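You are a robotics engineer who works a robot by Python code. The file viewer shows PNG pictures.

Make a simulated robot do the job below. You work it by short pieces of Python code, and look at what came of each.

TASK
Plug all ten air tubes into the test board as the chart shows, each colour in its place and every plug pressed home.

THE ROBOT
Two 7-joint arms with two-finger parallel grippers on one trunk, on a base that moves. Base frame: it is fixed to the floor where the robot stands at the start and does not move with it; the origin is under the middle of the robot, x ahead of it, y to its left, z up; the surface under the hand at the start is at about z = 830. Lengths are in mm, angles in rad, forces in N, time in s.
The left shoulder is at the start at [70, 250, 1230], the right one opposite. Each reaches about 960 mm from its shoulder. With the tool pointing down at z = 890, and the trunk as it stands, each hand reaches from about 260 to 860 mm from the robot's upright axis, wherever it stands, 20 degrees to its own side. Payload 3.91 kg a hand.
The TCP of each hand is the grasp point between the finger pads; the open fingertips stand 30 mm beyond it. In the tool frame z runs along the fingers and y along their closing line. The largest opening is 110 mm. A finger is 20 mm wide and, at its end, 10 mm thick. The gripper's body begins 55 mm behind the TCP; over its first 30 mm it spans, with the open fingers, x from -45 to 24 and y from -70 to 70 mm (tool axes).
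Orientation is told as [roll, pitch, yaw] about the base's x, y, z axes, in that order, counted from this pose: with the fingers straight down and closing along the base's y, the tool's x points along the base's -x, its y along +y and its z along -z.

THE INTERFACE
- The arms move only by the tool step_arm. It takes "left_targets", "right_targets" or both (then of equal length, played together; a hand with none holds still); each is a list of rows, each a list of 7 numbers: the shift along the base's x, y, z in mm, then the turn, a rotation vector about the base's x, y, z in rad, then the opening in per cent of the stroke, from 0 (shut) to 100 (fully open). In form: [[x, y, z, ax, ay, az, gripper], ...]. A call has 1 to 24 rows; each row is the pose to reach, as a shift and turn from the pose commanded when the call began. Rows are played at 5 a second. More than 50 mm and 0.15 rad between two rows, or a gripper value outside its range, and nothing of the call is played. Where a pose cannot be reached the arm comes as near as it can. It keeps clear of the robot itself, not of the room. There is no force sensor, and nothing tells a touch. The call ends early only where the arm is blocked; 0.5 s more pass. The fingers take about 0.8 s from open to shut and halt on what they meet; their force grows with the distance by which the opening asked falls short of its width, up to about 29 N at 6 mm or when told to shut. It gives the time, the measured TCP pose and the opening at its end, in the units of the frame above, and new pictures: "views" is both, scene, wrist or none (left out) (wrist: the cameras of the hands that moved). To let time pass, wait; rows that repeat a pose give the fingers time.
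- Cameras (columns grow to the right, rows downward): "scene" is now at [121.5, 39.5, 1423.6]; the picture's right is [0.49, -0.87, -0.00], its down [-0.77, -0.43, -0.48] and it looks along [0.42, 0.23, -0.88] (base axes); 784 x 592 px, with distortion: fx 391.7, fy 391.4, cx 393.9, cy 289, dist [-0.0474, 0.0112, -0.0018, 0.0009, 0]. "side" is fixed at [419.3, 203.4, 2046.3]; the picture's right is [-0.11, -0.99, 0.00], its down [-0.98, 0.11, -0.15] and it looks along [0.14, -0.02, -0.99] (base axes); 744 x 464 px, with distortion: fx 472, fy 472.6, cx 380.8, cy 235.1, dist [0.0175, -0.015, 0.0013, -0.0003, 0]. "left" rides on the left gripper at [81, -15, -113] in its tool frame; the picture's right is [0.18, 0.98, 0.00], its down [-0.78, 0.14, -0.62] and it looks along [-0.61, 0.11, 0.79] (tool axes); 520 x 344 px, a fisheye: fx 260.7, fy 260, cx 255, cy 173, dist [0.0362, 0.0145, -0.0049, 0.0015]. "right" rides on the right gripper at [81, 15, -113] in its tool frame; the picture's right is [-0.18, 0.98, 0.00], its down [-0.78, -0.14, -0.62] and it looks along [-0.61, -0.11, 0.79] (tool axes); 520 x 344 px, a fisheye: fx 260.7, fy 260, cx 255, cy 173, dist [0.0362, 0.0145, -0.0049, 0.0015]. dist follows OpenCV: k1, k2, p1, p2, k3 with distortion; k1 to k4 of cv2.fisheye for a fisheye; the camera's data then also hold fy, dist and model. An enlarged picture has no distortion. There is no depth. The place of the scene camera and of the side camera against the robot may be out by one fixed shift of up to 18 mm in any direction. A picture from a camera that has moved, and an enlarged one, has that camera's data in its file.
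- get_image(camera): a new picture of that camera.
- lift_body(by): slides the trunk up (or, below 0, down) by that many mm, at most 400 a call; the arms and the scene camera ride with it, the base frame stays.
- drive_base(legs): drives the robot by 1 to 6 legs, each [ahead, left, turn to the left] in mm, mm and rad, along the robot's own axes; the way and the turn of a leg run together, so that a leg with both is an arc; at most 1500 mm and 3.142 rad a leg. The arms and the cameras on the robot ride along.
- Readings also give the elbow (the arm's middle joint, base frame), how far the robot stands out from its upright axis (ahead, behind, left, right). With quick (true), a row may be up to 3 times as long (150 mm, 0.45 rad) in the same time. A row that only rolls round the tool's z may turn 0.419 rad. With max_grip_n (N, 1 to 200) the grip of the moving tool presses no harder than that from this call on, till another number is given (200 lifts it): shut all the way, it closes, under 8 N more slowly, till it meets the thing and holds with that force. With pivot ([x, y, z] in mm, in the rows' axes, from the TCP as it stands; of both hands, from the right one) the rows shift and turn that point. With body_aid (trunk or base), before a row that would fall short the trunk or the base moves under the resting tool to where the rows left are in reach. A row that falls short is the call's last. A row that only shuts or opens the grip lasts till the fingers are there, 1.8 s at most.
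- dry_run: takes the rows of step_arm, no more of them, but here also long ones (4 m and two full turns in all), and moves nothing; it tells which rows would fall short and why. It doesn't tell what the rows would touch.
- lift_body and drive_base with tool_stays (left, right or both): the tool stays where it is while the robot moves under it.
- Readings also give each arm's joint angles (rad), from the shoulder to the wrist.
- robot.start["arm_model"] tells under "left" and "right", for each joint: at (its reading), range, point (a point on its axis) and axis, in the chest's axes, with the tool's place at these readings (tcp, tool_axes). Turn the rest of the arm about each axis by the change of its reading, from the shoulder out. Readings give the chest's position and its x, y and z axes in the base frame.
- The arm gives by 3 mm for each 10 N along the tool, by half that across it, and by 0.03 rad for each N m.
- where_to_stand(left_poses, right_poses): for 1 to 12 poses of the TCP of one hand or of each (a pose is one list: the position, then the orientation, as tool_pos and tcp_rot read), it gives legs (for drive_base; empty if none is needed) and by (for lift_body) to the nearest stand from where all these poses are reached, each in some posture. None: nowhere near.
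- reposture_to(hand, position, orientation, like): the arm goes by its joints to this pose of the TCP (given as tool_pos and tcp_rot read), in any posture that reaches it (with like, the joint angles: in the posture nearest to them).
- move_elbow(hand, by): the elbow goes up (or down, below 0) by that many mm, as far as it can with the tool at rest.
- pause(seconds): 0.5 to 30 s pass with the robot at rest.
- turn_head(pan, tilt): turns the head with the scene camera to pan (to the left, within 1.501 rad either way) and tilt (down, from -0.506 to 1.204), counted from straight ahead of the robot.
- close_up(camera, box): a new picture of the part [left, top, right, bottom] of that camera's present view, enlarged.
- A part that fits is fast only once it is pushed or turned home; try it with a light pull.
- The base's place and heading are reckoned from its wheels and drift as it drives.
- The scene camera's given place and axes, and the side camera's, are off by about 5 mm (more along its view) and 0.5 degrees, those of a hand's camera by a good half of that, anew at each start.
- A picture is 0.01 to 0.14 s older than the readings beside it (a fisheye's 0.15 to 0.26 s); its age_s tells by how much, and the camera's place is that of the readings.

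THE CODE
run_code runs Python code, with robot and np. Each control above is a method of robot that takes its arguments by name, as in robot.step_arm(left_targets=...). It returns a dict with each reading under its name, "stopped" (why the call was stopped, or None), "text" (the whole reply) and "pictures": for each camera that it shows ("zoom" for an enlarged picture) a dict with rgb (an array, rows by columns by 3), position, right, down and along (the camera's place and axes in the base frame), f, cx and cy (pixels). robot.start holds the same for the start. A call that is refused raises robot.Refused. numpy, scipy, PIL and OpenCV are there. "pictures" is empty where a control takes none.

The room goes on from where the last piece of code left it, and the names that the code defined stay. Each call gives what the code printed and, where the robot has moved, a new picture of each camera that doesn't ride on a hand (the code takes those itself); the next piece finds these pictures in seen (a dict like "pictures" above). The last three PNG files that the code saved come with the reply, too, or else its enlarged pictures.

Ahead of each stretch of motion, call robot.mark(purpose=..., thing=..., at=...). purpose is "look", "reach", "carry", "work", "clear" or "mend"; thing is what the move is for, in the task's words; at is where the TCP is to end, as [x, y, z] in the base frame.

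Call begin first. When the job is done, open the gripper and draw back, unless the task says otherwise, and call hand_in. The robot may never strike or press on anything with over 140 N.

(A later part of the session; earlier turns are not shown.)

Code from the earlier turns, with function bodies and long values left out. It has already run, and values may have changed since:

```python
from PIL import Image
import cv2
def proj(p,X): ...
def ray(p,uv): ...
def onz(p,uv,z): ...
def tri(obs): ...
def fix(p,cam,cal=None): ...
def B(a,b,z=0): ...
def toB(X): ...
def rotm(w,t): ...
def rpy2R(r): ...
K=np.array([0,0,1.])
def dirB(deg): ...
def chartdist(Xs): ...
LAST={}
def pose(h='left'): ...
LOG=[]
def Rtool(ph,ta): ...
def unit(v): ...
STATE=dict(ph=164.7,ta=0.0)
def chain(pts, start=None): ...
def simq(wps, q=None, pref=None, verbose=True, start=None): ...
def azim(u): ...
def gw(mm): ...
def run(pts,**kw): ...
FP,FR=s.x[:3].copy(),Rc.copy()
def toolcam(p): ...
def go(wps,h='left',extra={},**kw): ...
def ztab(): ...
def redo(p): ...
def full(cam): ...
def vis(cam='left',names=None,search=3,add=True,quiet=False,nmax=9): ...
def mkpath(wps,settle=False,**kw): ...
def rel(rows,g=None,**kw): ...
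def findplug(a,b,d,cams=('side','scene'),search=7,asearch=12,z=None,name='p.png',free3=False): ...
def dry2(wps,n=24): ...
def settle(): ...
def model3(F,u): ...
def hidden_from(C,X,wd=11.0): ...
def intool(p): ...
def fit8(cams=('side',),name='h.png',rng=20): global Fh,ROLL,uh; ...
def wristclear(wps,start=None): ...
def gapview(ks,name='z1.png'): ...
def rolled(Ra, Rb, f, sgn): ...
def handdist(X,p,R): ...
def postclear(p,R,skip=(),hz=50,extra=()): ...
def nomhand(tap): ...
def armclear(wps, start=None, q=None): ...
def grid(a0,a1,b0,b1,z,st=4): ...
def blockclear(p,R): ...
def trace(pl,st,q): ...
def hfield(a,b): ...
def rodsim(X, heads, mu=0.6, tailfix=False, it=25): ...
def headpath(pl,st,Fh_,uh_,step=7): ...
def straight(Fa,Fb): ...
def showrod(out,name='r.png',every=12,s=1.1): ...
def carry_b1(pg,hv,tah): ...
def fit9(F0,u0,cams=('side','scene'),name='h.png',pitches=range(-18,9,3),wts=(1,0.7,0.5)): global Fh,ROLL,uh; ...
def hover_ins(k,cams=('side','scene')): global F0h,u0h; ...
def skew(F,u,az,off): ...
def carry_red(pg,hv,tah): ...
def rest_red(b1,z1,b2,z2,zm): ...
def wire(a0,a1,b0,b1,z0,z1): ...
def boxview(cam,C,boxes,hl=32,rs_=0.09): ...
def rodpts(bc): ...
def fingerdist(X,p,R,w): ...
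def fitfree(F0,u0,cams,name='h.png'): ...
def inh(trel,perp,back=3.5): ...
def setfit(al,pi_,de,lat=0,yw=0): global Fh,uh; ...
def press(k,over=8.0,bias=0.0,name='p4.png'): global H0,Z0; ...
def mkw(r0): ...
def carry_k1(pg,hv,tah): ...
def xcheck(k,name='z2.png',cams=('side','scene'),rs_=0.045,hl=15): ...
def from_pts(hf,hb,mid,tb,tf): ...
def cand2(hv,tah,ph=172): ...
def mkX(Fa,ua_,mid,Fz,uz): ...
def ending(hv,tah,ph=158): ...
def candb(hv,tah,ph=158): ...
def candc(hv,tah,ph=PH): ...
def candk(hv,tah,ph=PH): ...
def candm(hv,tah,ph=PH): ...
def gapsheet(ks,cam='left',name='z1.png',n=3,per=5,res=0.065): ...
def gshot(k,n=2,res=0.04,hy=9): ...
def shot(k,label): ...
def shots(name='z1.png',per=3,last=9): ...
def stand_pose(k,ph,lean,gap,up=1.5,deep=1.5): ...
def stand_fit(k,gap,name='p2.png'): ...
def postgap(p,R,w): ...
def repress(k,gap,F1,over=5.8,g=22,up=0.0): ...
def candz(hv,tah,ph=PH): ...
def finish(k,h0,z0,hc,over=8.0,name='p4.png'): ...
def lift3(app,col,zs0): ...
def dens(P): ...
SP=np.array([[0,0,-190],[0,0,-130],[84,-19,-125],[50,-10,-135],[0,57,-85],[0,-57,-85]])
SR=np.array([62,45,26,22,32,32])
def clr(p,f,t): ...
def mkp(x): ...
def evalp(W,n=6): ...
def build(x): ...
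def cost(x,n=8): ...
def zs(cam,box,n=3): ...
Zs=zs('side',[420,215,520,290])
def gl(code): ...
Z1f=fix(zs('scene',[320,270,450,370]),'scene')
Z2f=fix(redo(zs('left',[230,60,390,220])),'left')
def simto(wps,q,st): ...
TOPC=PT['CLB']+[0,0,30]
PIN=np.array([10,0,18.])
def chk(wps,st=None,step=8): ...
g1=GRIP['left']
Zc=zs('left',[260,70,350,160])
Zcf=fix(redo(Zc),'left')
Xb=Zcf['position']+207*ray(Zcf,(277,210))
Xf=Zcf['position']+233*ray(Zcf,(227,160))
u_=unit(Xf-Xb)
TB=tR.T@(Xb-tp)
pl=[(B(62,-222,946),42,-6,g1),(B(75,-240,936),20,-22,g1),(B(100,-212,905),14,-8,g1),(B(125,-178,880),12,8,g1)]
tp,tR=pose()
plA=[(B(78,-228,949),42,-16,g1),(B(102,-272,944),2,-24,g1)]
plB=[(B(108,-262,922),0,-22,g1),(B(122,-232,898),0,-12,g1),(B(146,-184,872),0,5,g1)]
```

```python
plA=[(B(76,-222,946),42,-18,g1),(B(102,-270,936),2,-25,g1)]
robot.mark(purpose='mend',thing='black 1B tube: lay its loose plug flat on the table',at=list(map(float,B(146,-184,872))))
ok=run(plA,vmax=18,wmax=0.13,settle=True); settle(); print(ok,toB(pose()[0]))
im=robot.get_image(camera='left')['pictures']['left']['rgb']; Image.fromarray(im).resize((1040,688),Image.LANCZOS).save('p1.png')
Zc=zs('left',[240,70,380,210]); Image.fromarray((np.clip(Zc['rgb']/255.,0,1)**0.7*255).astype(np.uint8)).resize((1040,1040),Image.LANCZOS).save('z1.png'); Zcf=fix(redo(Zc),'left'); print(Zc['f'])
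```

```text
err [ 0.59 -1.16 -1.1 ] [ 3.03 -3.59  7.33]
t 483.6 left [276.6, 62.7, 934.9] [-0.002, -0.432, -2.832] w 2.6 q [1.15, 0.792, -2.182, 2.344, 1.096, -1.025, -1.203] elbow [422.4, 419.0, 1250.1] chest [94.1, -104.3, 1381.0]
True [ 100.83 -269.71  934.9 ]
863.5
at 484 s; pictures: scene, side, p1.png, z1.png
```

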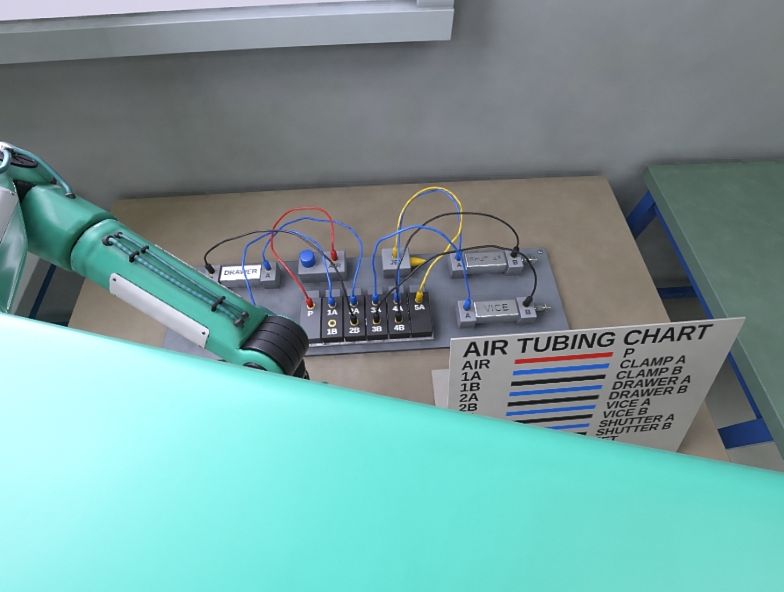

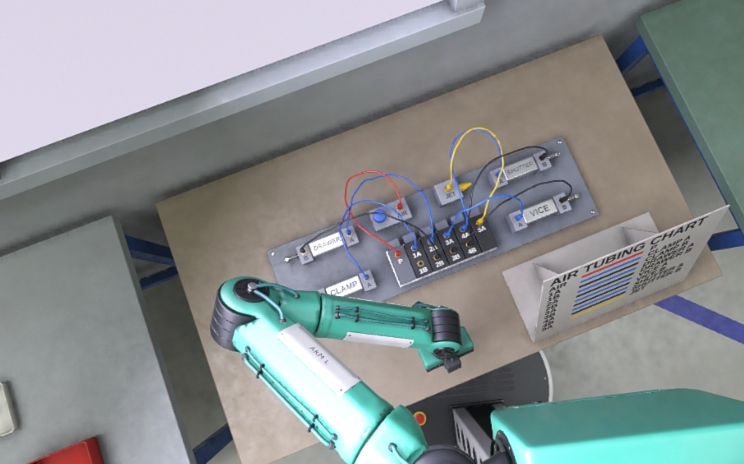

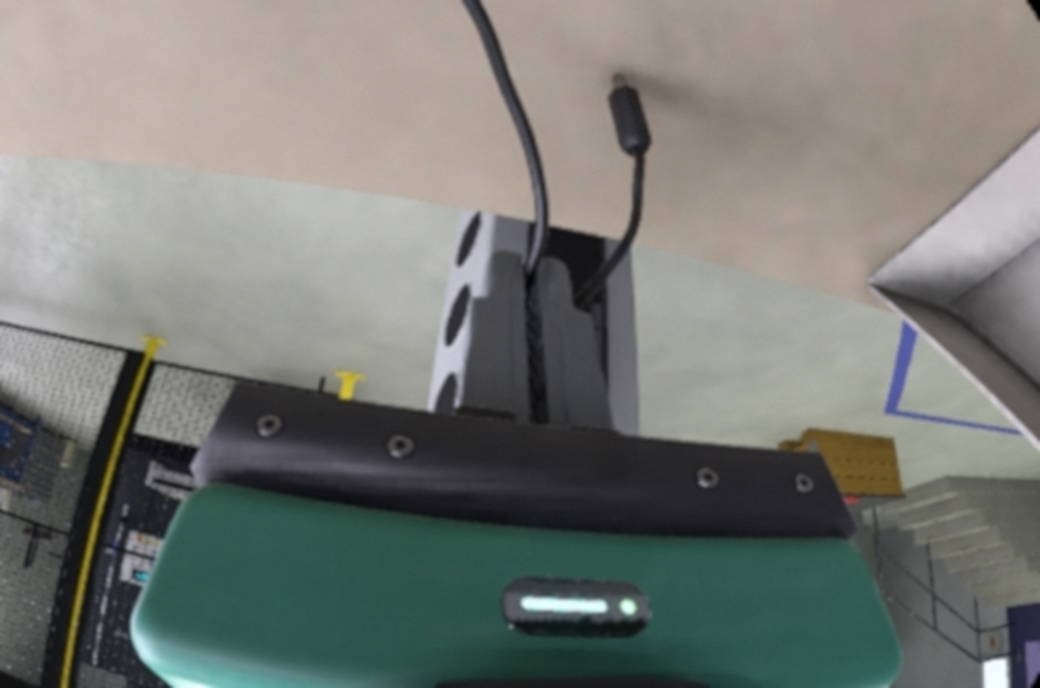

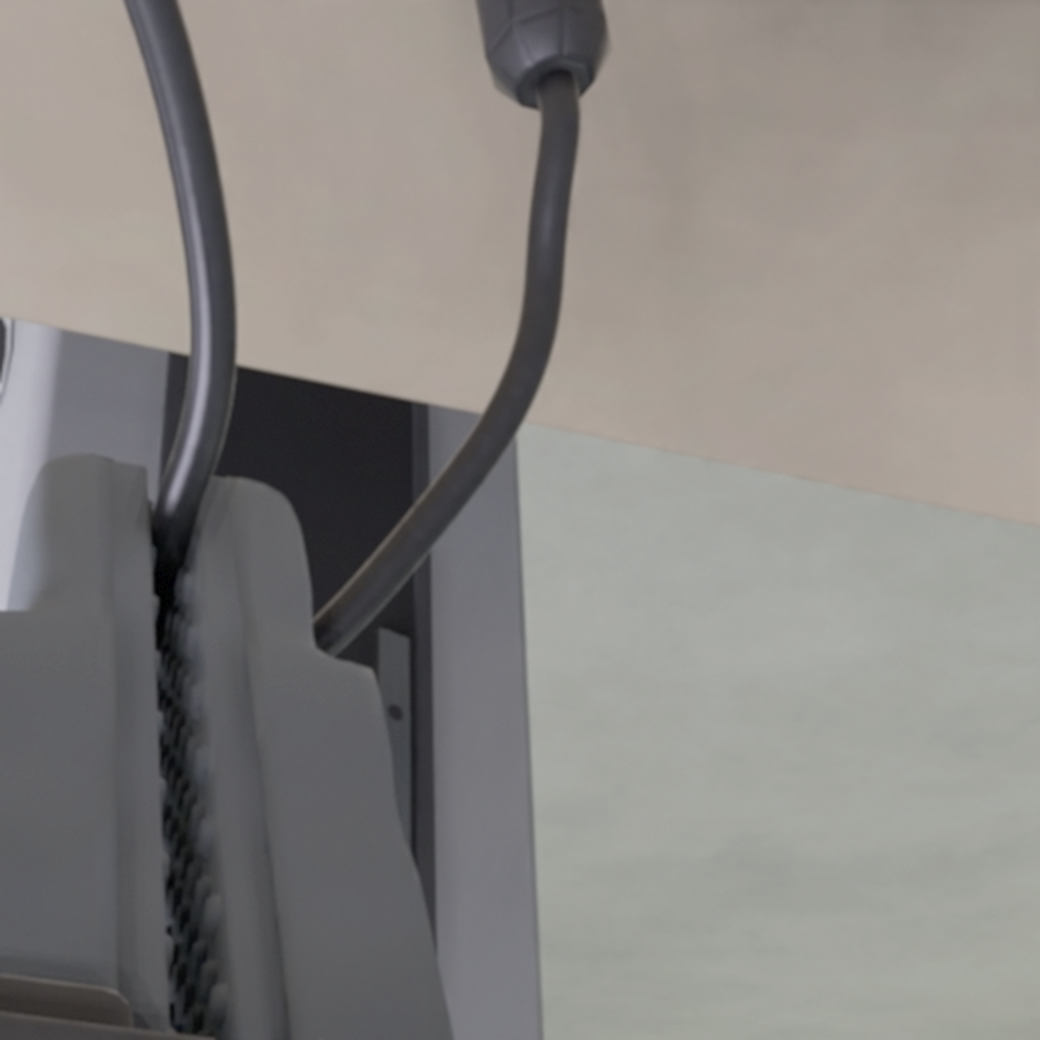

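```python
tp,tR=pose(); pf=fix(full('left'),'left')
rb=ray(pf,(319.5,74)); rf=ray(pf,(312,47)); Xb=pf['position']+186*rb; 
best=min(((abs(np.linalg.norm(pf['position']+d*rf-Xb)-28),d) for d in np.arange(186,215,0.5))); Xf=pf['position']+best[1]*rf
print(best,toB(Xb),toB(Xf))
F_,u_,rl=fitfree(Xf,unit(Xf-Xb),('left',))
```

```text
(np.float64(0.11900126792968635), np.float64(205.5)) [  68.94 -253.    863.41] [  73.37 -250.76  835.74]
[(np.float64(0.734), -79.0), (np.float64(0.734), -79.0), (np.float64(0.734), -79.0), (np.float64(0.734), -79.0), (np.float64(0.729), -78.2)]
face [  71.28 -255.49  830.56] az 56.0 pitch -79.0 roll 41 tip [  73.33 -254.11  817.8 ] back [  66.86 -258.47  858.05]
at 484 s; pictures: h.png
```

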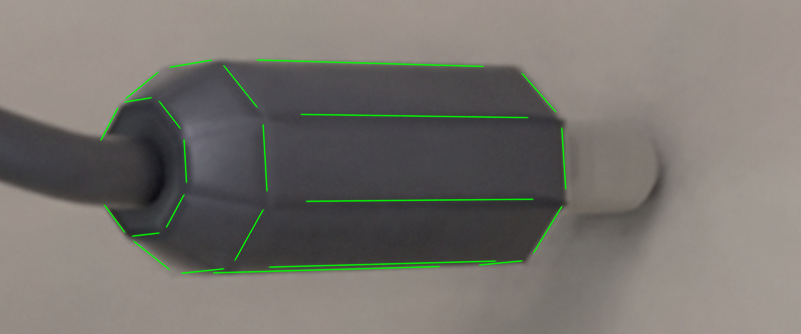

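```python
plB=[(B(120,-232,925),0,-21,g1),(B(139,-202,897),0,-11,g1),(B(155,-176,867),0,0,g1)]
for p,f_,t_,_ in plB:
    R=Rtool(f_,t_); print('cam',np.round(toB(p+R@FP)),'tether %.0f'%np.linalg.norm(p+R@PIN-TOPC),postclear(p,R),blockclear(p,R))
ok=run(plB,vmax=12,settle=True); settle(); print(ok,toB(pose()[0]))
im=robot.get_image(camera='left')['pictures']['left']['rgb']; Image.fromarray(im).resize((1040,688),Image.LANCZOS).save('p1.png')
Zb=zs('side',[330,260,510,390]); Image.fromarray(Zb['rgb']).save('z2.png')
```

```text
cam [ 139. -112. 1002.] tether 289 [(99, '1B', 4), (106, 'CLA', 4), (117, 'P', 4)] [(118.6, 'valve'), (126.0, 'clamp'), (201.6, 'drawer')]
cam [158. -98. 994.] tether 253 [(83, 'CLA', 4), (98, '1B', 4), (102, 'P', 4)] [(110.5, 'valve'), (112.2, 'clamp'), (181.5, 'drawer')]
cam [174. -92. 982.] tether 226 [(67, 'CLA', 4), (96, 'P', 4), (102, '1B', 4)] [(89.7, 'valve'), (101.8, 'clamp'), (169.1, 'drawer')]
err [0.16 0.56 1.6 ] [-2.64 -1.75 -4.93]
t 487.4 left [352.9, 140.3, 868.6] [0.003, 0.001, -2.88] w 2.6 q [1.045, 0.934, -2.175, 2.234, 0.572, -1.086, -1.208] elbow [373.6, 460.4, 1246.0] chest [93.9, -104.1, 1381.2]
True [ 155.55 -175.89  868.6 ]
at 488 s; pictures: scene, side, p1.png, z2.png
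```

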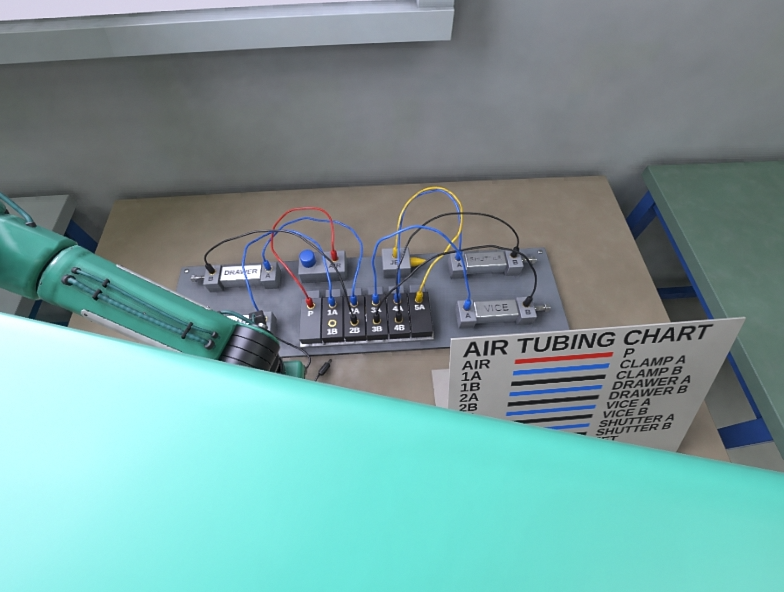

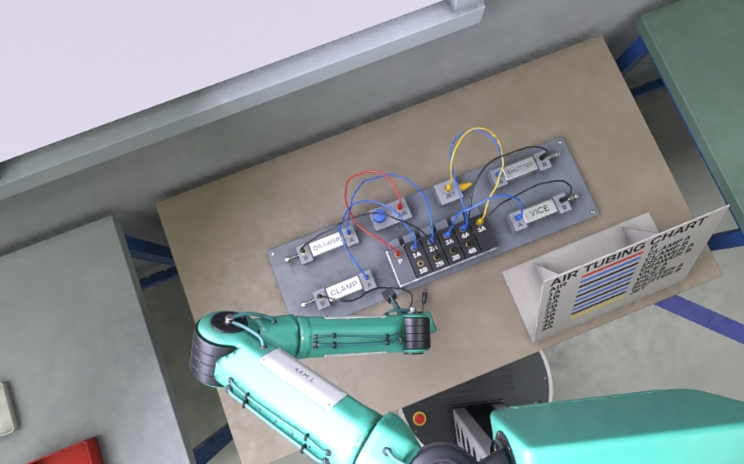

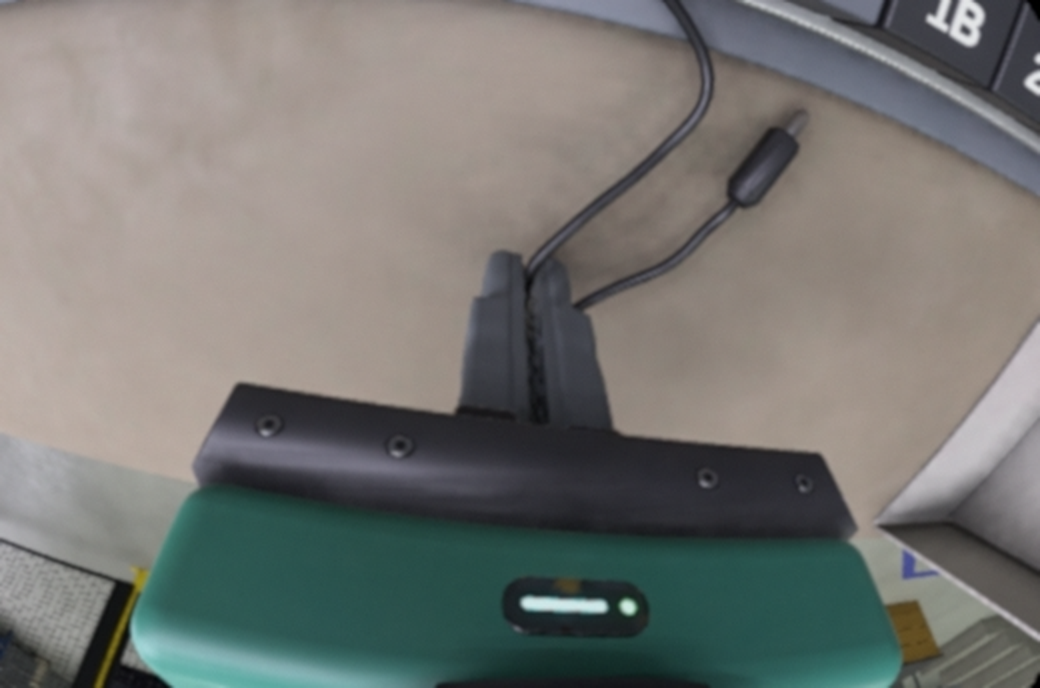

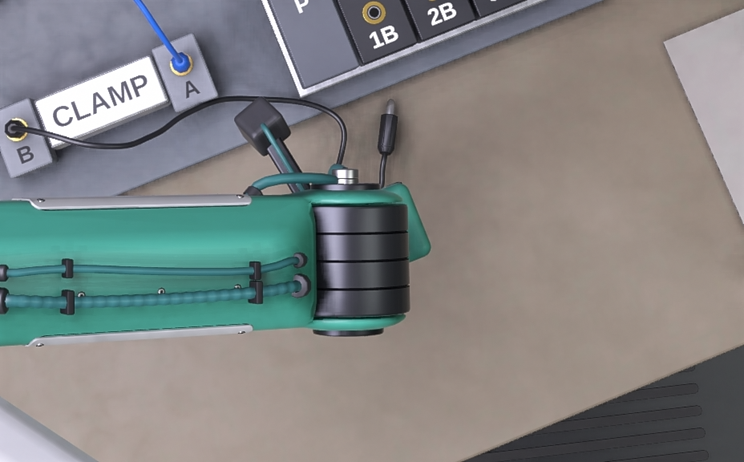

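```python
tp,tR=pose()
robot.mark(purpose='clear',thing='black 1B tube, laid on the table',at=list(map(float,tp+[0,0,52])))
rel([[0,0,0],[0,0,3],[0,0,14],[0,0,30],[0,0,45],[0,0,52]],g=gw(28)); settle()
im=robot.get_image(camera='left')['pictures']['left']['rgb']; Image.fromarray(im).resize((1040,688),Image.LANCZOS).save('p1.png')
Zb=zs('side',[300,240,480,370]); Image.fromarray(Zb['rgb']).save('z2.png')
```

```text
t 490.0 left [353.5, 139.0, 919.2] [0.001, -0.001, -2.88] w 27.9 q [1.124, 0.991, -2.154, 2.361, 0.644, -1.166, -1.229] elbow [366.3, 474.8, 1271.1] chest [93.8, -104.1, 1381.2]
at 491 s; pictures: scene, side, p1.png, z2.png
```

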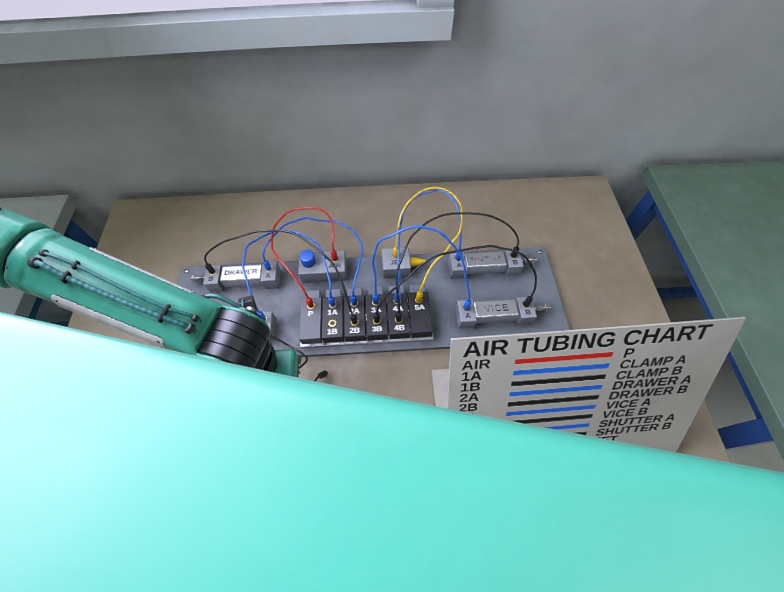

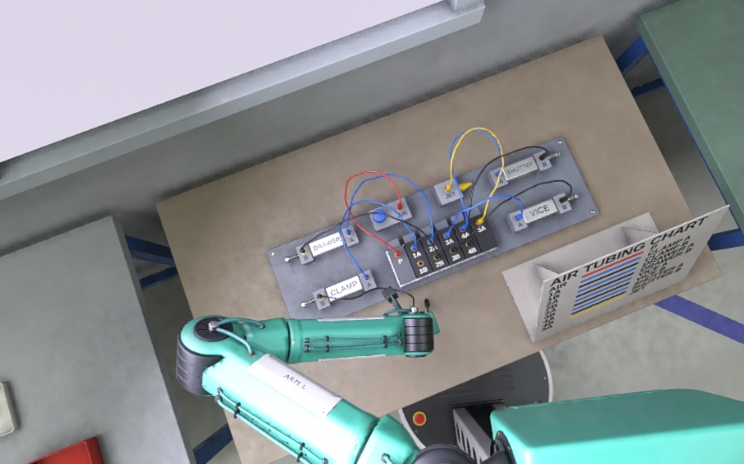

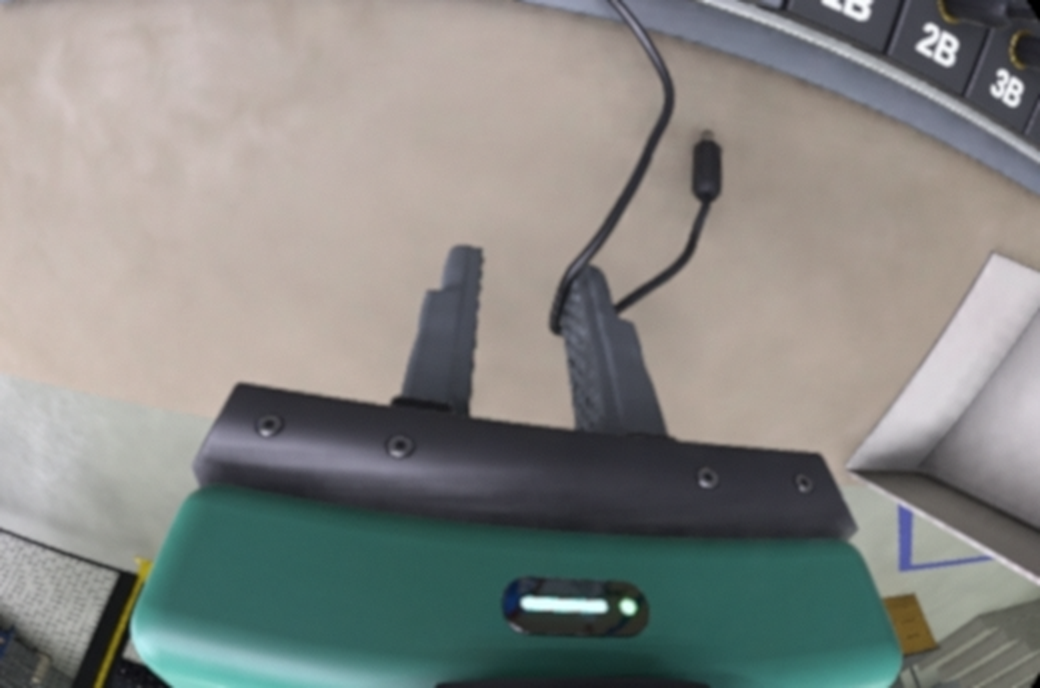

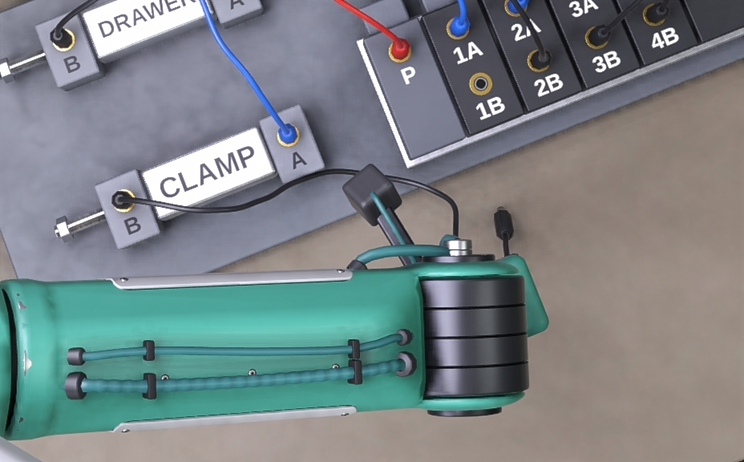

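```python
Zc=zs('left',[262,115,330,183],n=5); Image.fromarray((np.clip(Zc['rgb']/255.,0,1)**0.55*255).astype(np.uint8)).resize((1040,1040),Image.LANCZOS).save('z1.png'); print(Zc['rgb'].shape,Zc['f'])
q_=toolcam(Zc); 
im=cv2.resize((np.clip(Zc['rgb']/255.,0,1)**0.55*255).astype(np.uint8),(1040,1040),interpolation=cv2.INTER_CUBIC); sc=1040/Zc['rgb'].shape[0]
h_=LAST['left_gripper_width']/2+0.8
def L3(P,col):
    uv=proj(q_,np.array(P,float)); cv2.polylines(im,[np.round((uv+0.5)*sc).astype(np.int32)],False,col,1,cv2.LINE_AA)
for z_ in (30,20,10,0):
    L3([[-10,h_,z_],[10,h_,z_],[10,h_+10,z_],[-10,h_+10,z_],[-10,h_,z_]],(0,255,0) if z_!=20 else (255,255,0))
Image.fromarray(im).save('z2.png')
```

```text
(520, 520, 3) 1905.8
at 491 s; pictures: z1.png, z2.png
```

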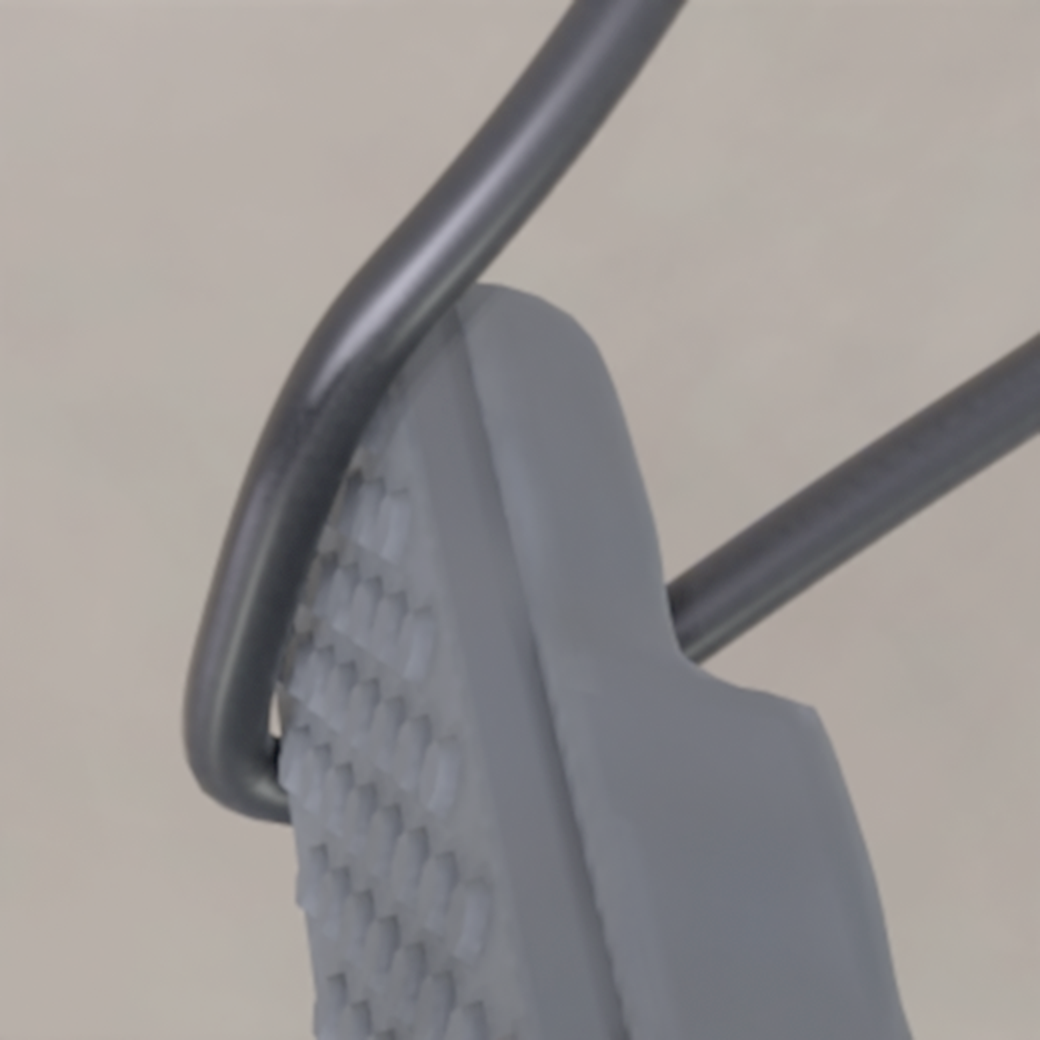

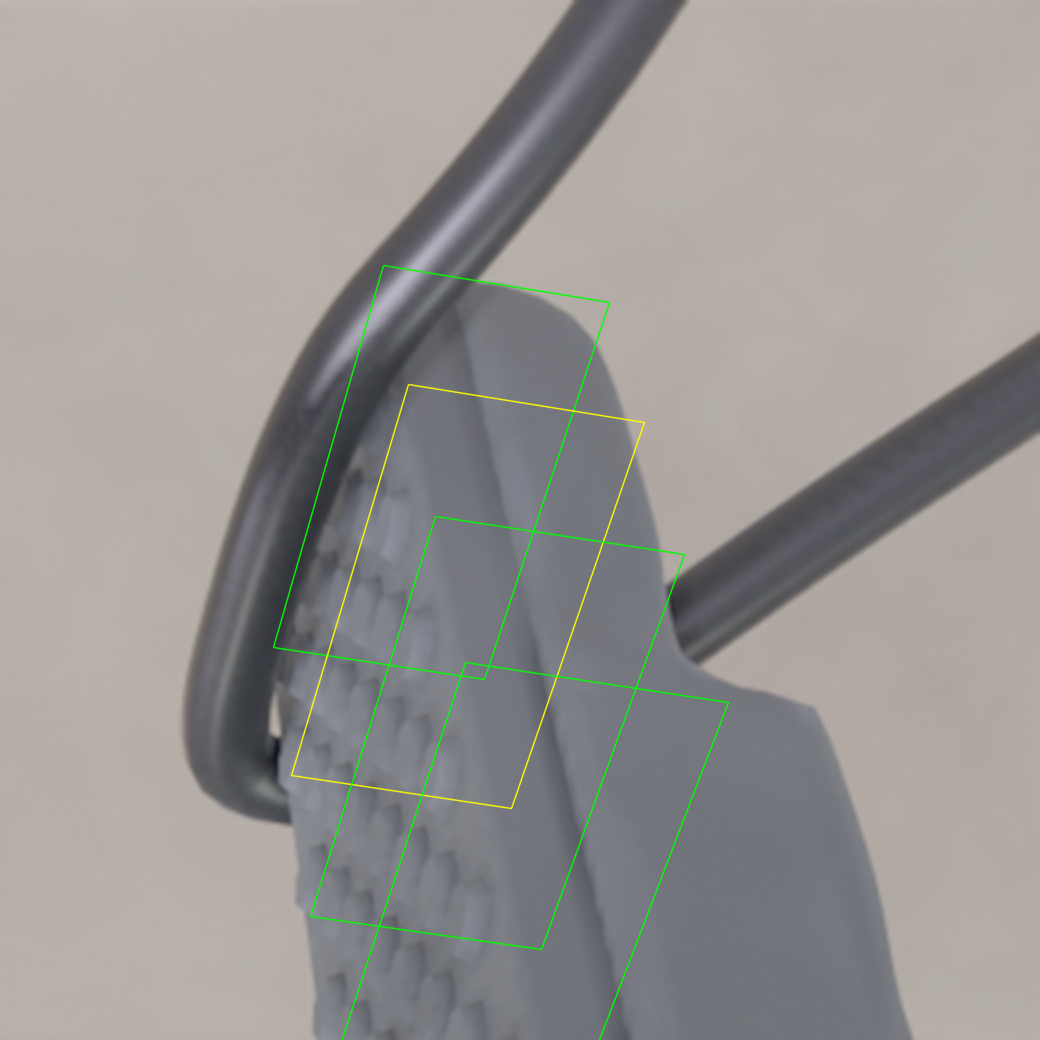

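```python
L0=LOG[-1]; 
tp0=np.array([502.1,-31.3,926.0]); tR0=rpy2R([-0.121,0.487,-0.646])
def polyi(P,n=20):
    P=np.array(P,float); return np.vstack([a+(b-a)*np.linspace(0,1,n,endpoint=False)[:,None] for a,b in zip(P[:-1],P[1:])])
A1=polyi([(335,308),(300,313),(270,323),(248,343),(232,372),(220,400)])
Zsf=fix(Zs,'side'); A3=polyi([(312,247),(285,256),(255,270),(228,286),(212,305),(204,335)])
for px in [(240,322),(255,310),(270,297),(298,268),(310,240),(308,205)]:
    o=[]
    for p_,A in ((Z1f,A1),(Zsf,A3)):
        r_=[tri([(Z2f,px),(p_,a)]) for a in A]; j=int(np.argmin([x[1][0] for x in r_])); o.append((np.round(tR0.T@(r_[j][0]-tp0),1),round(r_[j][1][0],2),j))
    print(px,o)
for px in [(335,308),(300,313),(270,323)]:
    r_=[tri([(Z1f,px),(Zsf,a)]) for a in A3]; j=int(np.argmin([x[1][0] for x in r_])); print('scene/side',px,np.round(tR0.T@(r_[j][0]-tp0),1),round(r_[j][1][0],2),j)
def ov(p,name,sc=2):
    im=cv2.resize((np.clip(p['rgb']/255.,0,1)**0.6*255).astype(np.uint8),None,fx=sc,fy=sc,interpolation=cv2.INTER_CUBIC)
    for z_ in (30,20,10):
        P=np.array([[-10,16.9,z_],[10,16.9,z_],[10,26.9,z_],[-10,26.9,z_],[-10,16.9,z_]])@tR0.T+tp0
        cv2.polylines(im,[np.round((proj(p,P)+0.5)*sc).astype(np.int32)],False,(0,255,0) if z_!=20 else (255,255,0),1,cv2.LINE_AA)
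    c=proj(p,tp0+tR0@[0,22,20])[0]*sc; x,y=int(c[0]),int(c[1]); r=int(30*p['f']/np.linalg.norm(tp0-p['position'])*sc)
    return cv2.resize(im[y-r:y+r,x-r:x+r],(700,700),interpolation=cv2.INTER_CUBIC)
Image.fromarray(np.hstack([ov(Z1f,'a',4),ov(Zsf,'b',4)])).save('z1.png')
```

```text
(240, 322) [(array([-5.8, 36.5, 31.1]), 0.0, 0), (array([-0.1, 33. , 21.8]), 0.05, 9)]
(255, 310) [(array([-3.5, 40. , 33.7]), 0.03, 8), (array([ 2.3, 36.1, 23.9]), 0.01, 17)]
(270, 297) [(array([-0.5, 43. , 35.7]), 0.12, 16), (array([ 5.3, 38.8, 25.2]), 0.04, 24)]
(298, 268) [(array([ 4.4, 50.1, 43.3]), 0.07, 36), (array([10. , 45.3, 32.3]), 0.06, 40)]
(310, 240) [(array([-10.9,  72.6,  94.3]), 0.02, 81), (array([11.2, 51.2, 45.5]), 0.03, 57)]
(308, 205) [(array([19.7, 47.5, 45.5]), 0.0, 63), (array([12.6, 54.9, 63.5]), 0.09, 81)]
scene/side (335, 308) [-2.9 34.6 28.1] 0.0 13
scene/side (300, 313) [ 4.2 42.2 33.3] 0.06 32
scene/side (270, 323) [ 9.7 48.4 40.4] 0.13 49
at 491 s; pictures: z1.png
```

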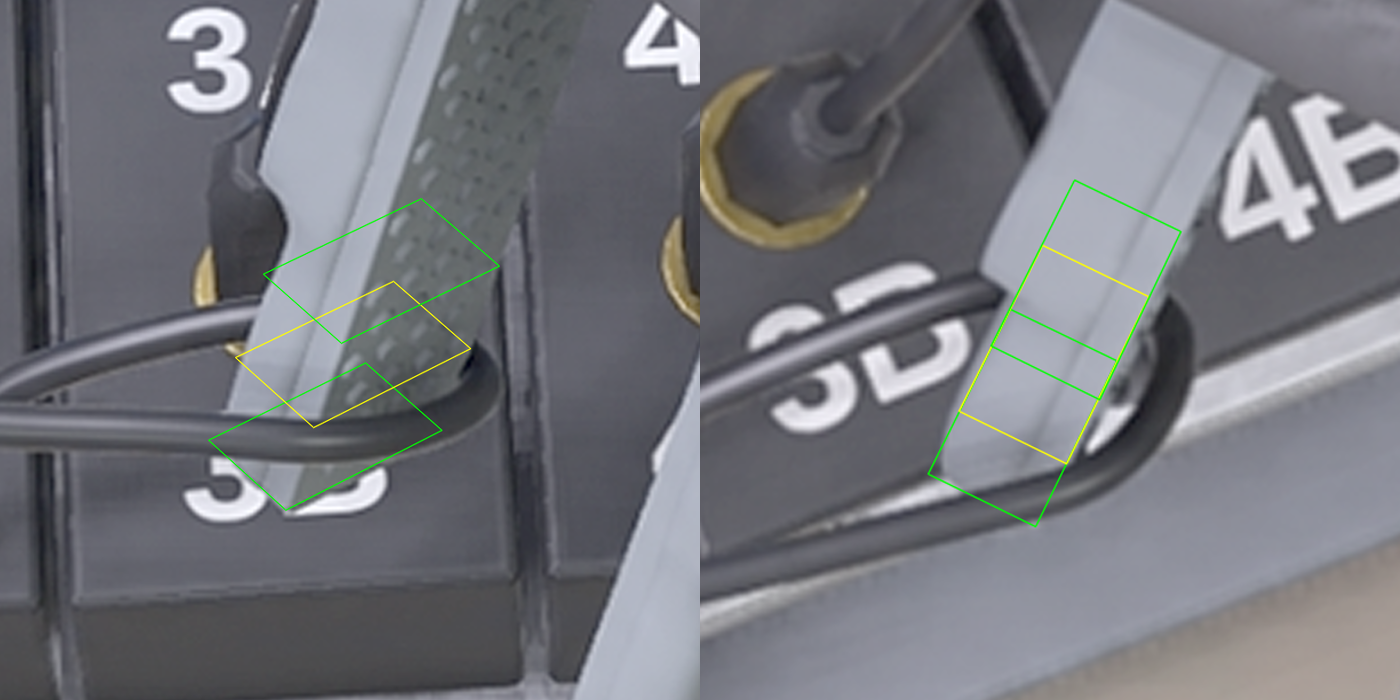

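```python
WEDGE=lambda w:np.array([-8,w/2+0.8-3,20.])
def tilted(ph,az,deg): return rotm(unit(np.cross(-K,dirB(az))),np.radians(deg))@Rtool(ph,0)
def wpose(az,dist,z,ph,tilt,taz=None):
    R=tilted(ph,(az-180) if taz is None else taz,tilt); h=np.sqrt(dist**2-(z-TOPC[2])**2); Wp=TOPC+h*dirB(az); Wp[2]=z
    return Wp-R@WEDGE(110),R,Wp
tp,tR=pose(); qn=np.array(LAST['left_joint angles'])
print('tether to wedge now',np.linalg.norm(tp+tR@WEDGE(28)-TOPC), 'when taut before',np.linalg.norm(tp0+tR0@WEDGE(32.2)-TOPC))
for az in (228,232,236):
  for ph in (-75,-88):
    for tl,taz in ((0,50),(15,30),(20,10)):
        p,R,Wp=wpose(az,385,893,ph,tl,taz); q,mm,wo=simq([(B(110,-185,922),Rtool(-50,0),0),(p,R,0)],q=qn,verbose=False)
        print(az,ph,tl,taz,'tcp',np.round(toB(p)),'wedge',np.round(toB(Wp)),'pull',np.round(R.T@unit(TOPC-Wp),2),'chart %.0f'%(chartdist(SP@R.T+p)-SR).min(),'wrist',np.round(toB(p-190*R[:,2])),'q7 %.2f'%q[6],'margin %.2f j%d'%(mm.min(),mm.argmin()+1))
```

```text
tether to wedge now 241.9716726536233 when taut before 368.7715651075743
228 -75 0 50 tcp [  46. -231.  913.] wedge [  40. -284.  893.] pull [-0.54 -0.84 -0.01] chart 69 wrist [  46. -231. 1103.] q7 -2.21 margin 0.17 j4
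228 -75 15 30 tcp [  43. -237.  925.] wedge [  40. -284.  893.] pull [-0.54 -0.81  0.24] chart 51 wrist [  18. -279. 1109.] q7 -2.03 margin 0.16 j4
228 -75 20 10 tcp [  44. -240.  930.] wedge [  40. -284.  893.] pull [-0.55 -0.79  0.26] chart 68 wrist [  33. -304. 1109.] q7 -1.99 margin 0.14 j4
228 -88 0 50 tcp [  34. -231.  913.] wedge [  40. -284.  893.] pull [-0.72 -0.69 -0.01] chart 49 wrist [  34. -231. 1103.] q7 -2.41 margin 0.17 j4
228 -88 15 30 tcp [  31. -236.  923.] wedge [  40. -284.  893.] pull [-0.71 -0.67  0.24] chart 37 wrist [   6. -279. 1107.] q7 -2.24 margin 0.17 j4
228 -88 20 10 tcp [  32. -240.  929.] wedge [  40. -284.  893.] pull [-0.71 -0.65  0.26] chart 58 wrist [  21. -304. 1108.] q7 -2.18 margin 0.15 j4
232 -75 0 50 tcp [  29. -210.  913.] wedge [  23. -263.  893.] pull [-0.6  -0.8  -0.01] chart 57 wrist [  29. -210. 1103.] q7 -2.23 margin 0.17 j4
232 -75 15 30 tcp [  25. -216.  925.] wedge [  23. -263.  893.] pull [-0.59 -0.77  0.23] chart 31 wrist [   1. -259. 1109.] q7 -2.06 margin 0.17 j4
232 -75 20 10 tcp [  27. -220.  930.] wedge [  23. -263.  893.] pull [-0.61 -0.76  0.25] chart 45 wrist [  16. -284. 1109.] q7 -2.01 margin 0.16 j4
232 -88 0 50 tcp [  17. -210.  913.] wedge [  23. -263.  893.] pull [-0.77 -0.64 -0.01] chart 33 wrist [  17. -210. 1103.] q7 -2.44 margin 0.17 j4
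232 -88 15 30 tcp [  13. -216.  923.] wedge [  23. -263.  893.] pull [-0.75 -0.62  0.23] chart 14 wrist [ -11. -258. 1107.] q7 -2.27 margin 0.17 j4
232 -88 20 10 tcp [  15. -220.  929.] wedge [  23. -263.  893.] pull [-0.76 -0.6   0.25] chart 33 wrist [   4. -284. 1108.] q7 -2.20 margin 0.17 j4
236 -75 0 50 tcp [  13. -188.  913.] wedge [   7. -241.  893.] pull [-0.66 -0.75 -0.01] chart 53 wrist [  13. -188. 1103.] q7 -2.27 margin 0.17 j4
236 -75 15 30 tcp [   9. -194.  925.] wedge [   7. -241.  893.] pull [-0.65 -0.73  0.22] chart 19 wrist [ -15. -237. 1109.] q7 -2.10 margin 0.17 j4
236 -75 20 10 tcp [  11. -198.  930.] wedge [   7. -241.  893.] pull [-0.66 -0.72  0.23] chart 25 wrist [  -0. -262. 1109.] q7 -2.04 margin 0.17 j4
236 -88 0 50 tcp [   1. -188.  913.] wedge [   7. -241.  893.] pull [-0.81 -0.59 -0.01] chart 28 wrist [   1. -188. 1103.] q7 -2.47 margin 0.17 j4
236 -88 15 30 tcp [  -3. -194.  923.] wedge [   7. -241.  893.] pull [-0.8  -0.56  0.22] chart -3 wrist [ -27. -237. 1107.] q7 -2.31 margin 0.17 j4
236 -88 20 10 tcp [  -1. -198.  929.] wedge [   7. -241.  893.] pull [-0.8  -0.55  0.23] chart 10 wrist [ -12. -262. 1108.] q7 -2.24 margin 0.17 j4
at 491 s; pictures: none, as the robot has not moved
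```

```python
pW,RW,Wp=wpose(232,352,897,-88,15,10)
way=[(B(112,-178,926),Rtool(-45,0),100.),(B(72,-186,928),tilted(-78,10,10),100.),(pW,RW,100.)]
tp,tR=pose(); path_=mkpath([(tp,tR,0)]+way,vmax=8,wmax=0.04,ease=(1,1))
print('chart',min((chartdist(SP@R.T+p)-SR).min() for p,R,_ in path_),'post',min(postgap(p,R,110) for p,R,_ in path_),min(postclear(p,R)[0] for p,R,_ in path_),toB(pW)); simq(way); d_=dry2(way); print(d_)
if 'every row' in d_:
    robot.mark(purpose='mend',thing='black 1B tube, wedged on the finger: draw it off against CLAMP B',at=list(map(float,pW)))
    ok=go(way,vmax=18,wmax=0.138,settle=True); settle(); STATE['ph'],STATE['ta']=-88,0
    im=robot.get_image(camera='left')['pictures']['left']['rgb']; Image.fromarray(im).resize((1040,688),Image.LANCZOS).save('p1.png')
    Zb=zs('side',[300,240,520,400]); Image.fromarray(Zb['rgb']).save('z2.png')
```

```text
chart 50.78776753266847 post (70.3, '1B') (108, '1B', 0) [  41.37 -196.53  929.56]
sim q [ 1.1   0.51 -2.16  2.33  0.53 -1.55 -2.34] margins [1.81 0.91 0.4  0.17 2.17 0.46 0.66] worst 0.0 elbow [ 302.4   -11.06 1212.77]
every row is in reach
err [-2.06  0.58  1.44] [-1.05  3.2   5.2 ]
t 494.7 left [360.8, 25.3, 931.0] [-0.256, -0.036, 1.882] w 107.6 q [1.162, 0.468, -2.229, 2.339, 0.55, -1.527, -2.262] elbow [488.5, 314.5, 1225.6] chest [95.2, -104.4, 1382.0]
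at 495 s; pictures: scene, side, p1.png, z2.png
```

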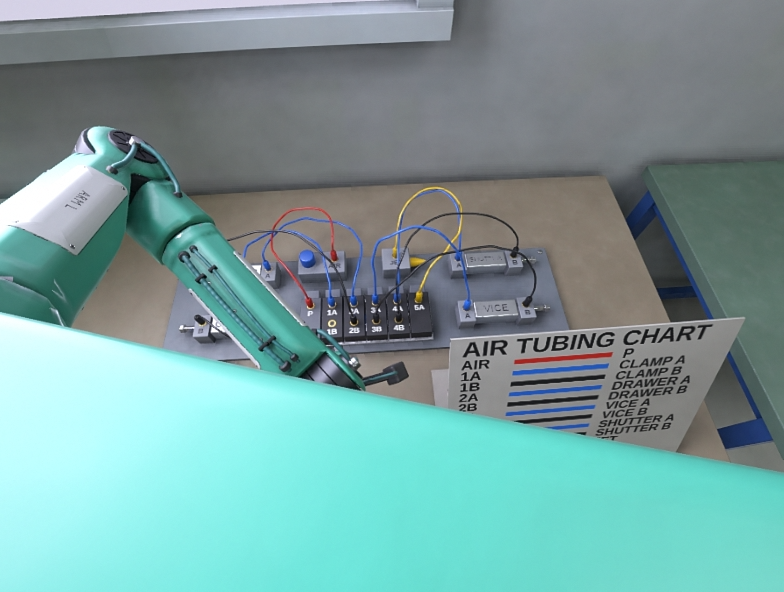

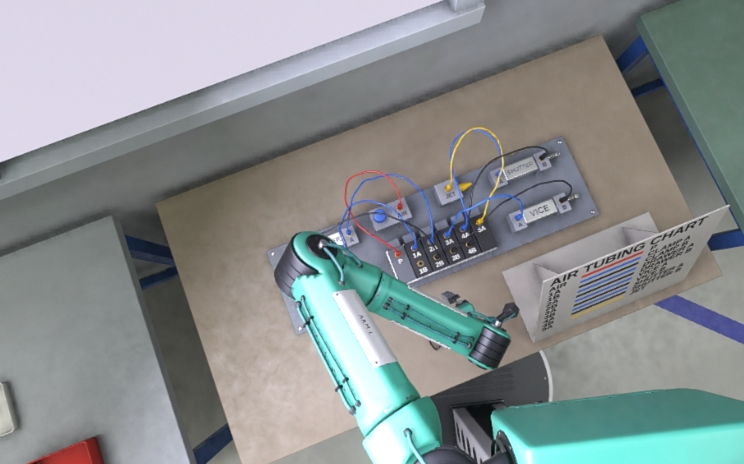

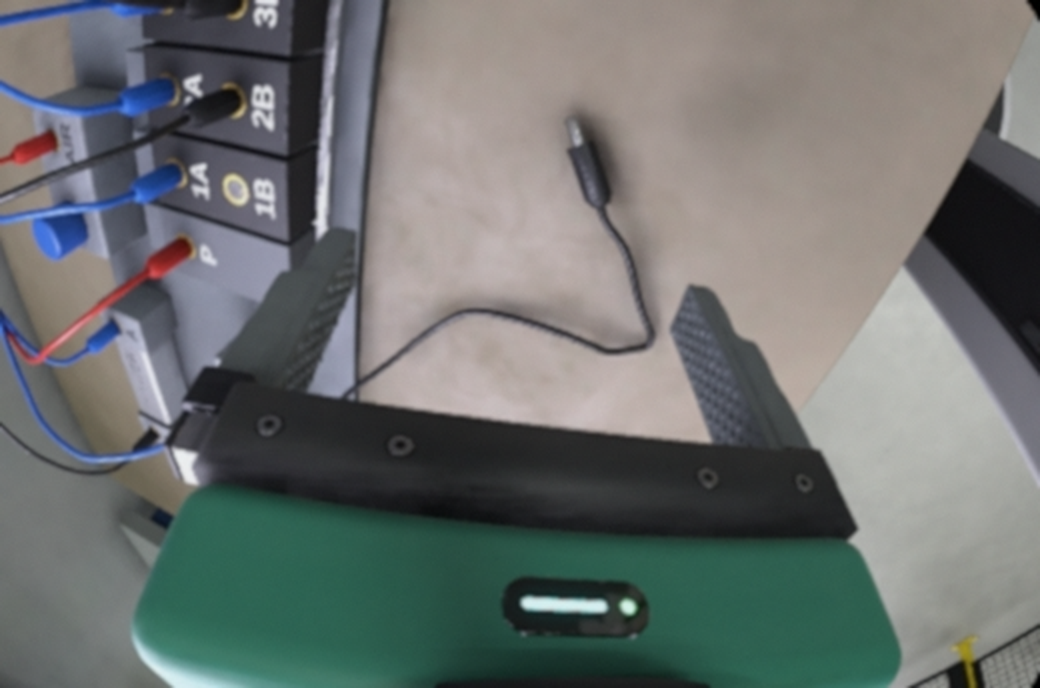

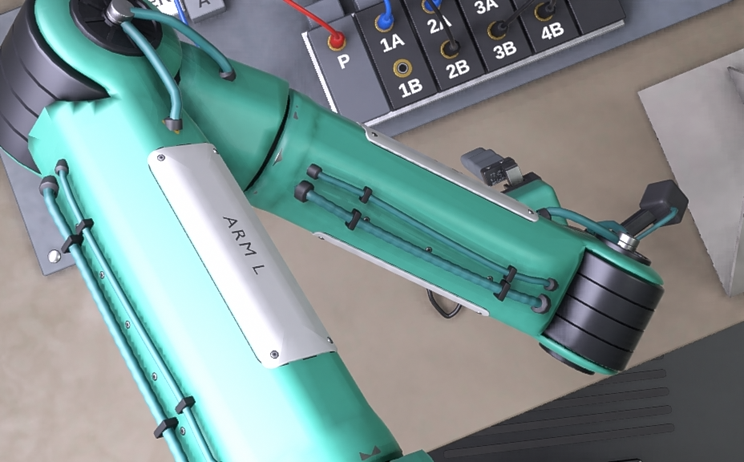

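```python
pf=fix(full('left'),'left'); vis(add=False,names=['1B']); 
for px in [(573,120),(580,150),(601,205),(628,255),(640,300),(652,335),(640,348),(605,349),(540,325),(470,311),(410,350),(345,400)]:
    print(px,np.round(toB(onz(pf,(px[0]/2,px[1]/2),ztab()+(6 if px[1]<210 else 2)))))
Ff=onz(pf,(290,75),ztab()+6); Bk=onz(pf,(300.5,102.5),ztab()+6); a_,b_,_=toB(Ff)
F,u=findplug(a_,b_,azim(Ff-Bk),cams=('left',),search=4)
F2,u2,rl=fitfree(F,u,('left',))
```

```text
left rings [] rms 0.00 visual-reading [-0.08 -0.41  0.17] [-1.42 -1.07  0.8 ]
(573, 120) [   7. -185.  827.]
(580, 150) [  19. -192.  827.]
(601, 205) [  40. -207.  827.]
(628, 255) [  61. -227.  823.]
(640, 300) [  82. -241.  823.]
(652, 335) [  99. -254.  823.]
(640, 348) [ 109. -251.  823.]
(605, 349) [ 117. -234.  823.]
(540, 325) [ 116. -197.  823.]
(470, 311) [ 122. -159.  823.]
(410, 350) [ 165. -128.  823.]
(345, 400) [232. -83. 823.]
plug [  17.29 -191.56  826.55] above table 6.0 dir -55.5 pitch 0.0 score 0.53
[(np.float64(0.713), -12.3), (np.float64(0.713), -11.7), (np.float64(0.713), -11.7), (np.float64(0.713), -11.7), (np.float64(0.713), -11.7)]
face [  17.16 -191.06  824.2 ] az -53.2 pitch -12.3 roll 39 tip [   6.99 -183.46  821.44] back [  39.07 -207.45  830.17]
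at 495 s; pictures: p.png, h.png
```

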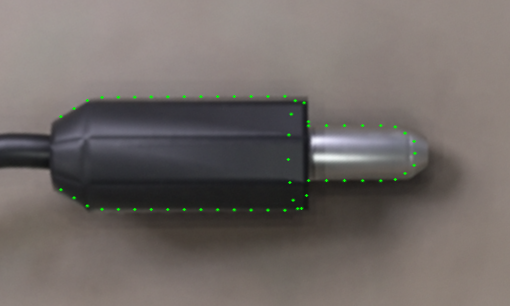

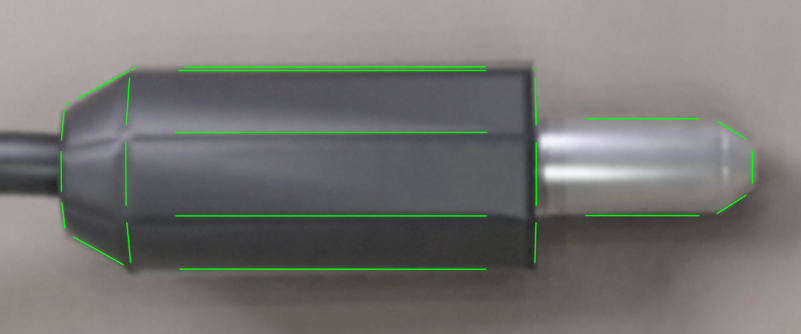

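```python
tp,tR=pose(); qn=np.array(LAST['left_joint angles'])
Fp=F2+[0,0,2.0]; up_=u2.copy(); azp=azim(u2)
def gpose(Fc,ph,ta,zt=1.5):
    R=Rtool(ph,ta); p=Fc-R@np.array([0,0,23.]); low=min((p+R@np.array([x,0,30.]))[2] for x in (-10,10)); p[2]+=ztab()+zt-low; return p,R
Cc=F2-12*u2
for ph0,phs in ((azp,(-105,-115,-122)),(azp+180,(52,))):
    for ta_ in (0,10):
        pG,RG=gpose(Cc,ph0,ta_); sg=1 if ph0<0 else -1
        pre=chain([(pG+[0,0,30],ph0,ta_,30),(pG,ph0,ta_,30)],start=(tp,-88,0,100)); q1,mm1,_=simq(pre,q=qn,verbose=False)
        for ph1 in phs:
            for az in (232,237):
                R1=Rtool(ph1,ta_); bk=RG.T@(F2-28*u2-pG); X=TOPC+446*dirB(az); X[2]=ztab()+25; p1=X-R1@bk
                w_=chain([(p1,ph1,ta_,0)],start=(pG,ph0,ta_,0)); q2,mm,wo=simq(w_,q=q1,start=(pG,RG),verbose=False)
                print(round(ph0),ta_,ph1,az,'tcp',np.round(toB(p1)),'cam',np.round(toB(p1+R1@FP)),'chart %.0f'%(chartdist(SP@R1.T+p1)-SR).min(),'q',np.round(q2,2),'margin %.2f j%d'%(mm.min(),mm.argmin()+1))
```

```text
-53 0 -105 232 tcp [ -40. -305.  867.] cam [-127. -308.  983.] chart 37 q [ 0.95  0.23 -2.17  2.11  0.65 -1.37 -2.54] margin 0.39 j4
-53 0 -105 237 tcp [ -63. -273.  867.] cam [-149. -276.  983.] chart 11 q [ 1.02  0.21 -2.15  2.05  0.74 -1.31 -2.58] margin 0.41 j3
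-53 0 -115 232 tcp [ -40. -307.  867.] cam [-124. -325.  983.] chart 28 q [ 0.98  0.2  -2.21  2.12  0.66 -1.35 -2.67] margin 0.34 j7
-53 0 -115 237 tcp [ -62. -276.  867.] cam [-146. -293.  983.] chart 15 q [ 1.07  0.17 -2.21  2.06  0.76 -1.27 -2.7 ] margin 0.30 j7
-53 0 -122 232 tcp [ -39. -309.  867.] cam [-120. -337.  983.] chart 23 q [ 1.03  0.17 -2.26  2.12  0.68 -1.31 -2.73] margin 0.27 j7
-53 0 -122 237 tcp [ -61. -277.  867.] cam [-143. -305.  983.] chart 8 q [ 1.11  0.13 -2.26  2.06  0.77 -1.22 -2.77] margin 0.23 j7
-53 10 -105 232 tcp [ -37. -304.  869.] cam [-102. -301.  997.] chart 44 q [ 0.93  0.35 -2.17  2.17  0.49 -1.22 -2.56] margin 0.34 j4
-53 10 -105 237 tcp [ -59. -272.  869.] cam [-125. -269.  997.] chart 12 q [ 1.01  0.31 -2.16  2.11  0.59 -1.15 -2.58] margin 0.36 j4
-53 10 -115 232 tcp [ -36. -306.  869.] cam [-101. -314.  997.] chart 46 q [ 0.99  0.31 -2.22  2.16  0.54 -1.17 -2.68] margin 0.32 j7
-53 10 -115 237 tcp [ -58. -274.  869.] cam [-123. -283.  997.] chart 24 q [ 1.07  0.27 -2.22  2.1   0.63 -1.09 -2.71] margin 0.29 j7
-53 10 -122 232 tcp [ -35. -307.  869.] cam [ -99. -324.  997.] chart 39 q [ 1.05  0.27 -2.28  2.16  0.57 -1.12 -2.75] margin 0.25 j7
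-53 10 -122 237 tcp [ -58. -275.  869.] cam [-121. -292.  997.] chart 26 q [ 1.14  0.23 -2.28  2.1   0.67 -1.03 -2.77] margin 0.23 j7
127 0 52 232 tcp [ -38. -310.  867.] cam [  40. -274.  983.] chart 20 q [ 0.58  0.39 -1.81  2.12  0.47 -1.6  -0.13] margin 0.39 j4
127 0 52 237 tcp [ -60. -279.  867.] cam [  18. -242.  983.] chart 3 q [ 0.62  0.36 -1.76  2.06  0.54 -1.58 -0.19] margin 0.42 j4
127 10 52 232 tcp [ -41. -313.  869.] cam [  21. -289.  997.] chart 8 q [ 0.87  0.15 -2.13  2.07  0.68 -1.61  0.21] margin 0.38 j6
127 10 52 237 tcp [ -63. -281.  869.] cam [  -2. -258.  997.] chart -15 q [ 0.9   0.16 -2.06  2.01  0.73 -1.59  0.12] margin 0.39 j6
at 495 s; pictures: none, as the robot has not moved
```

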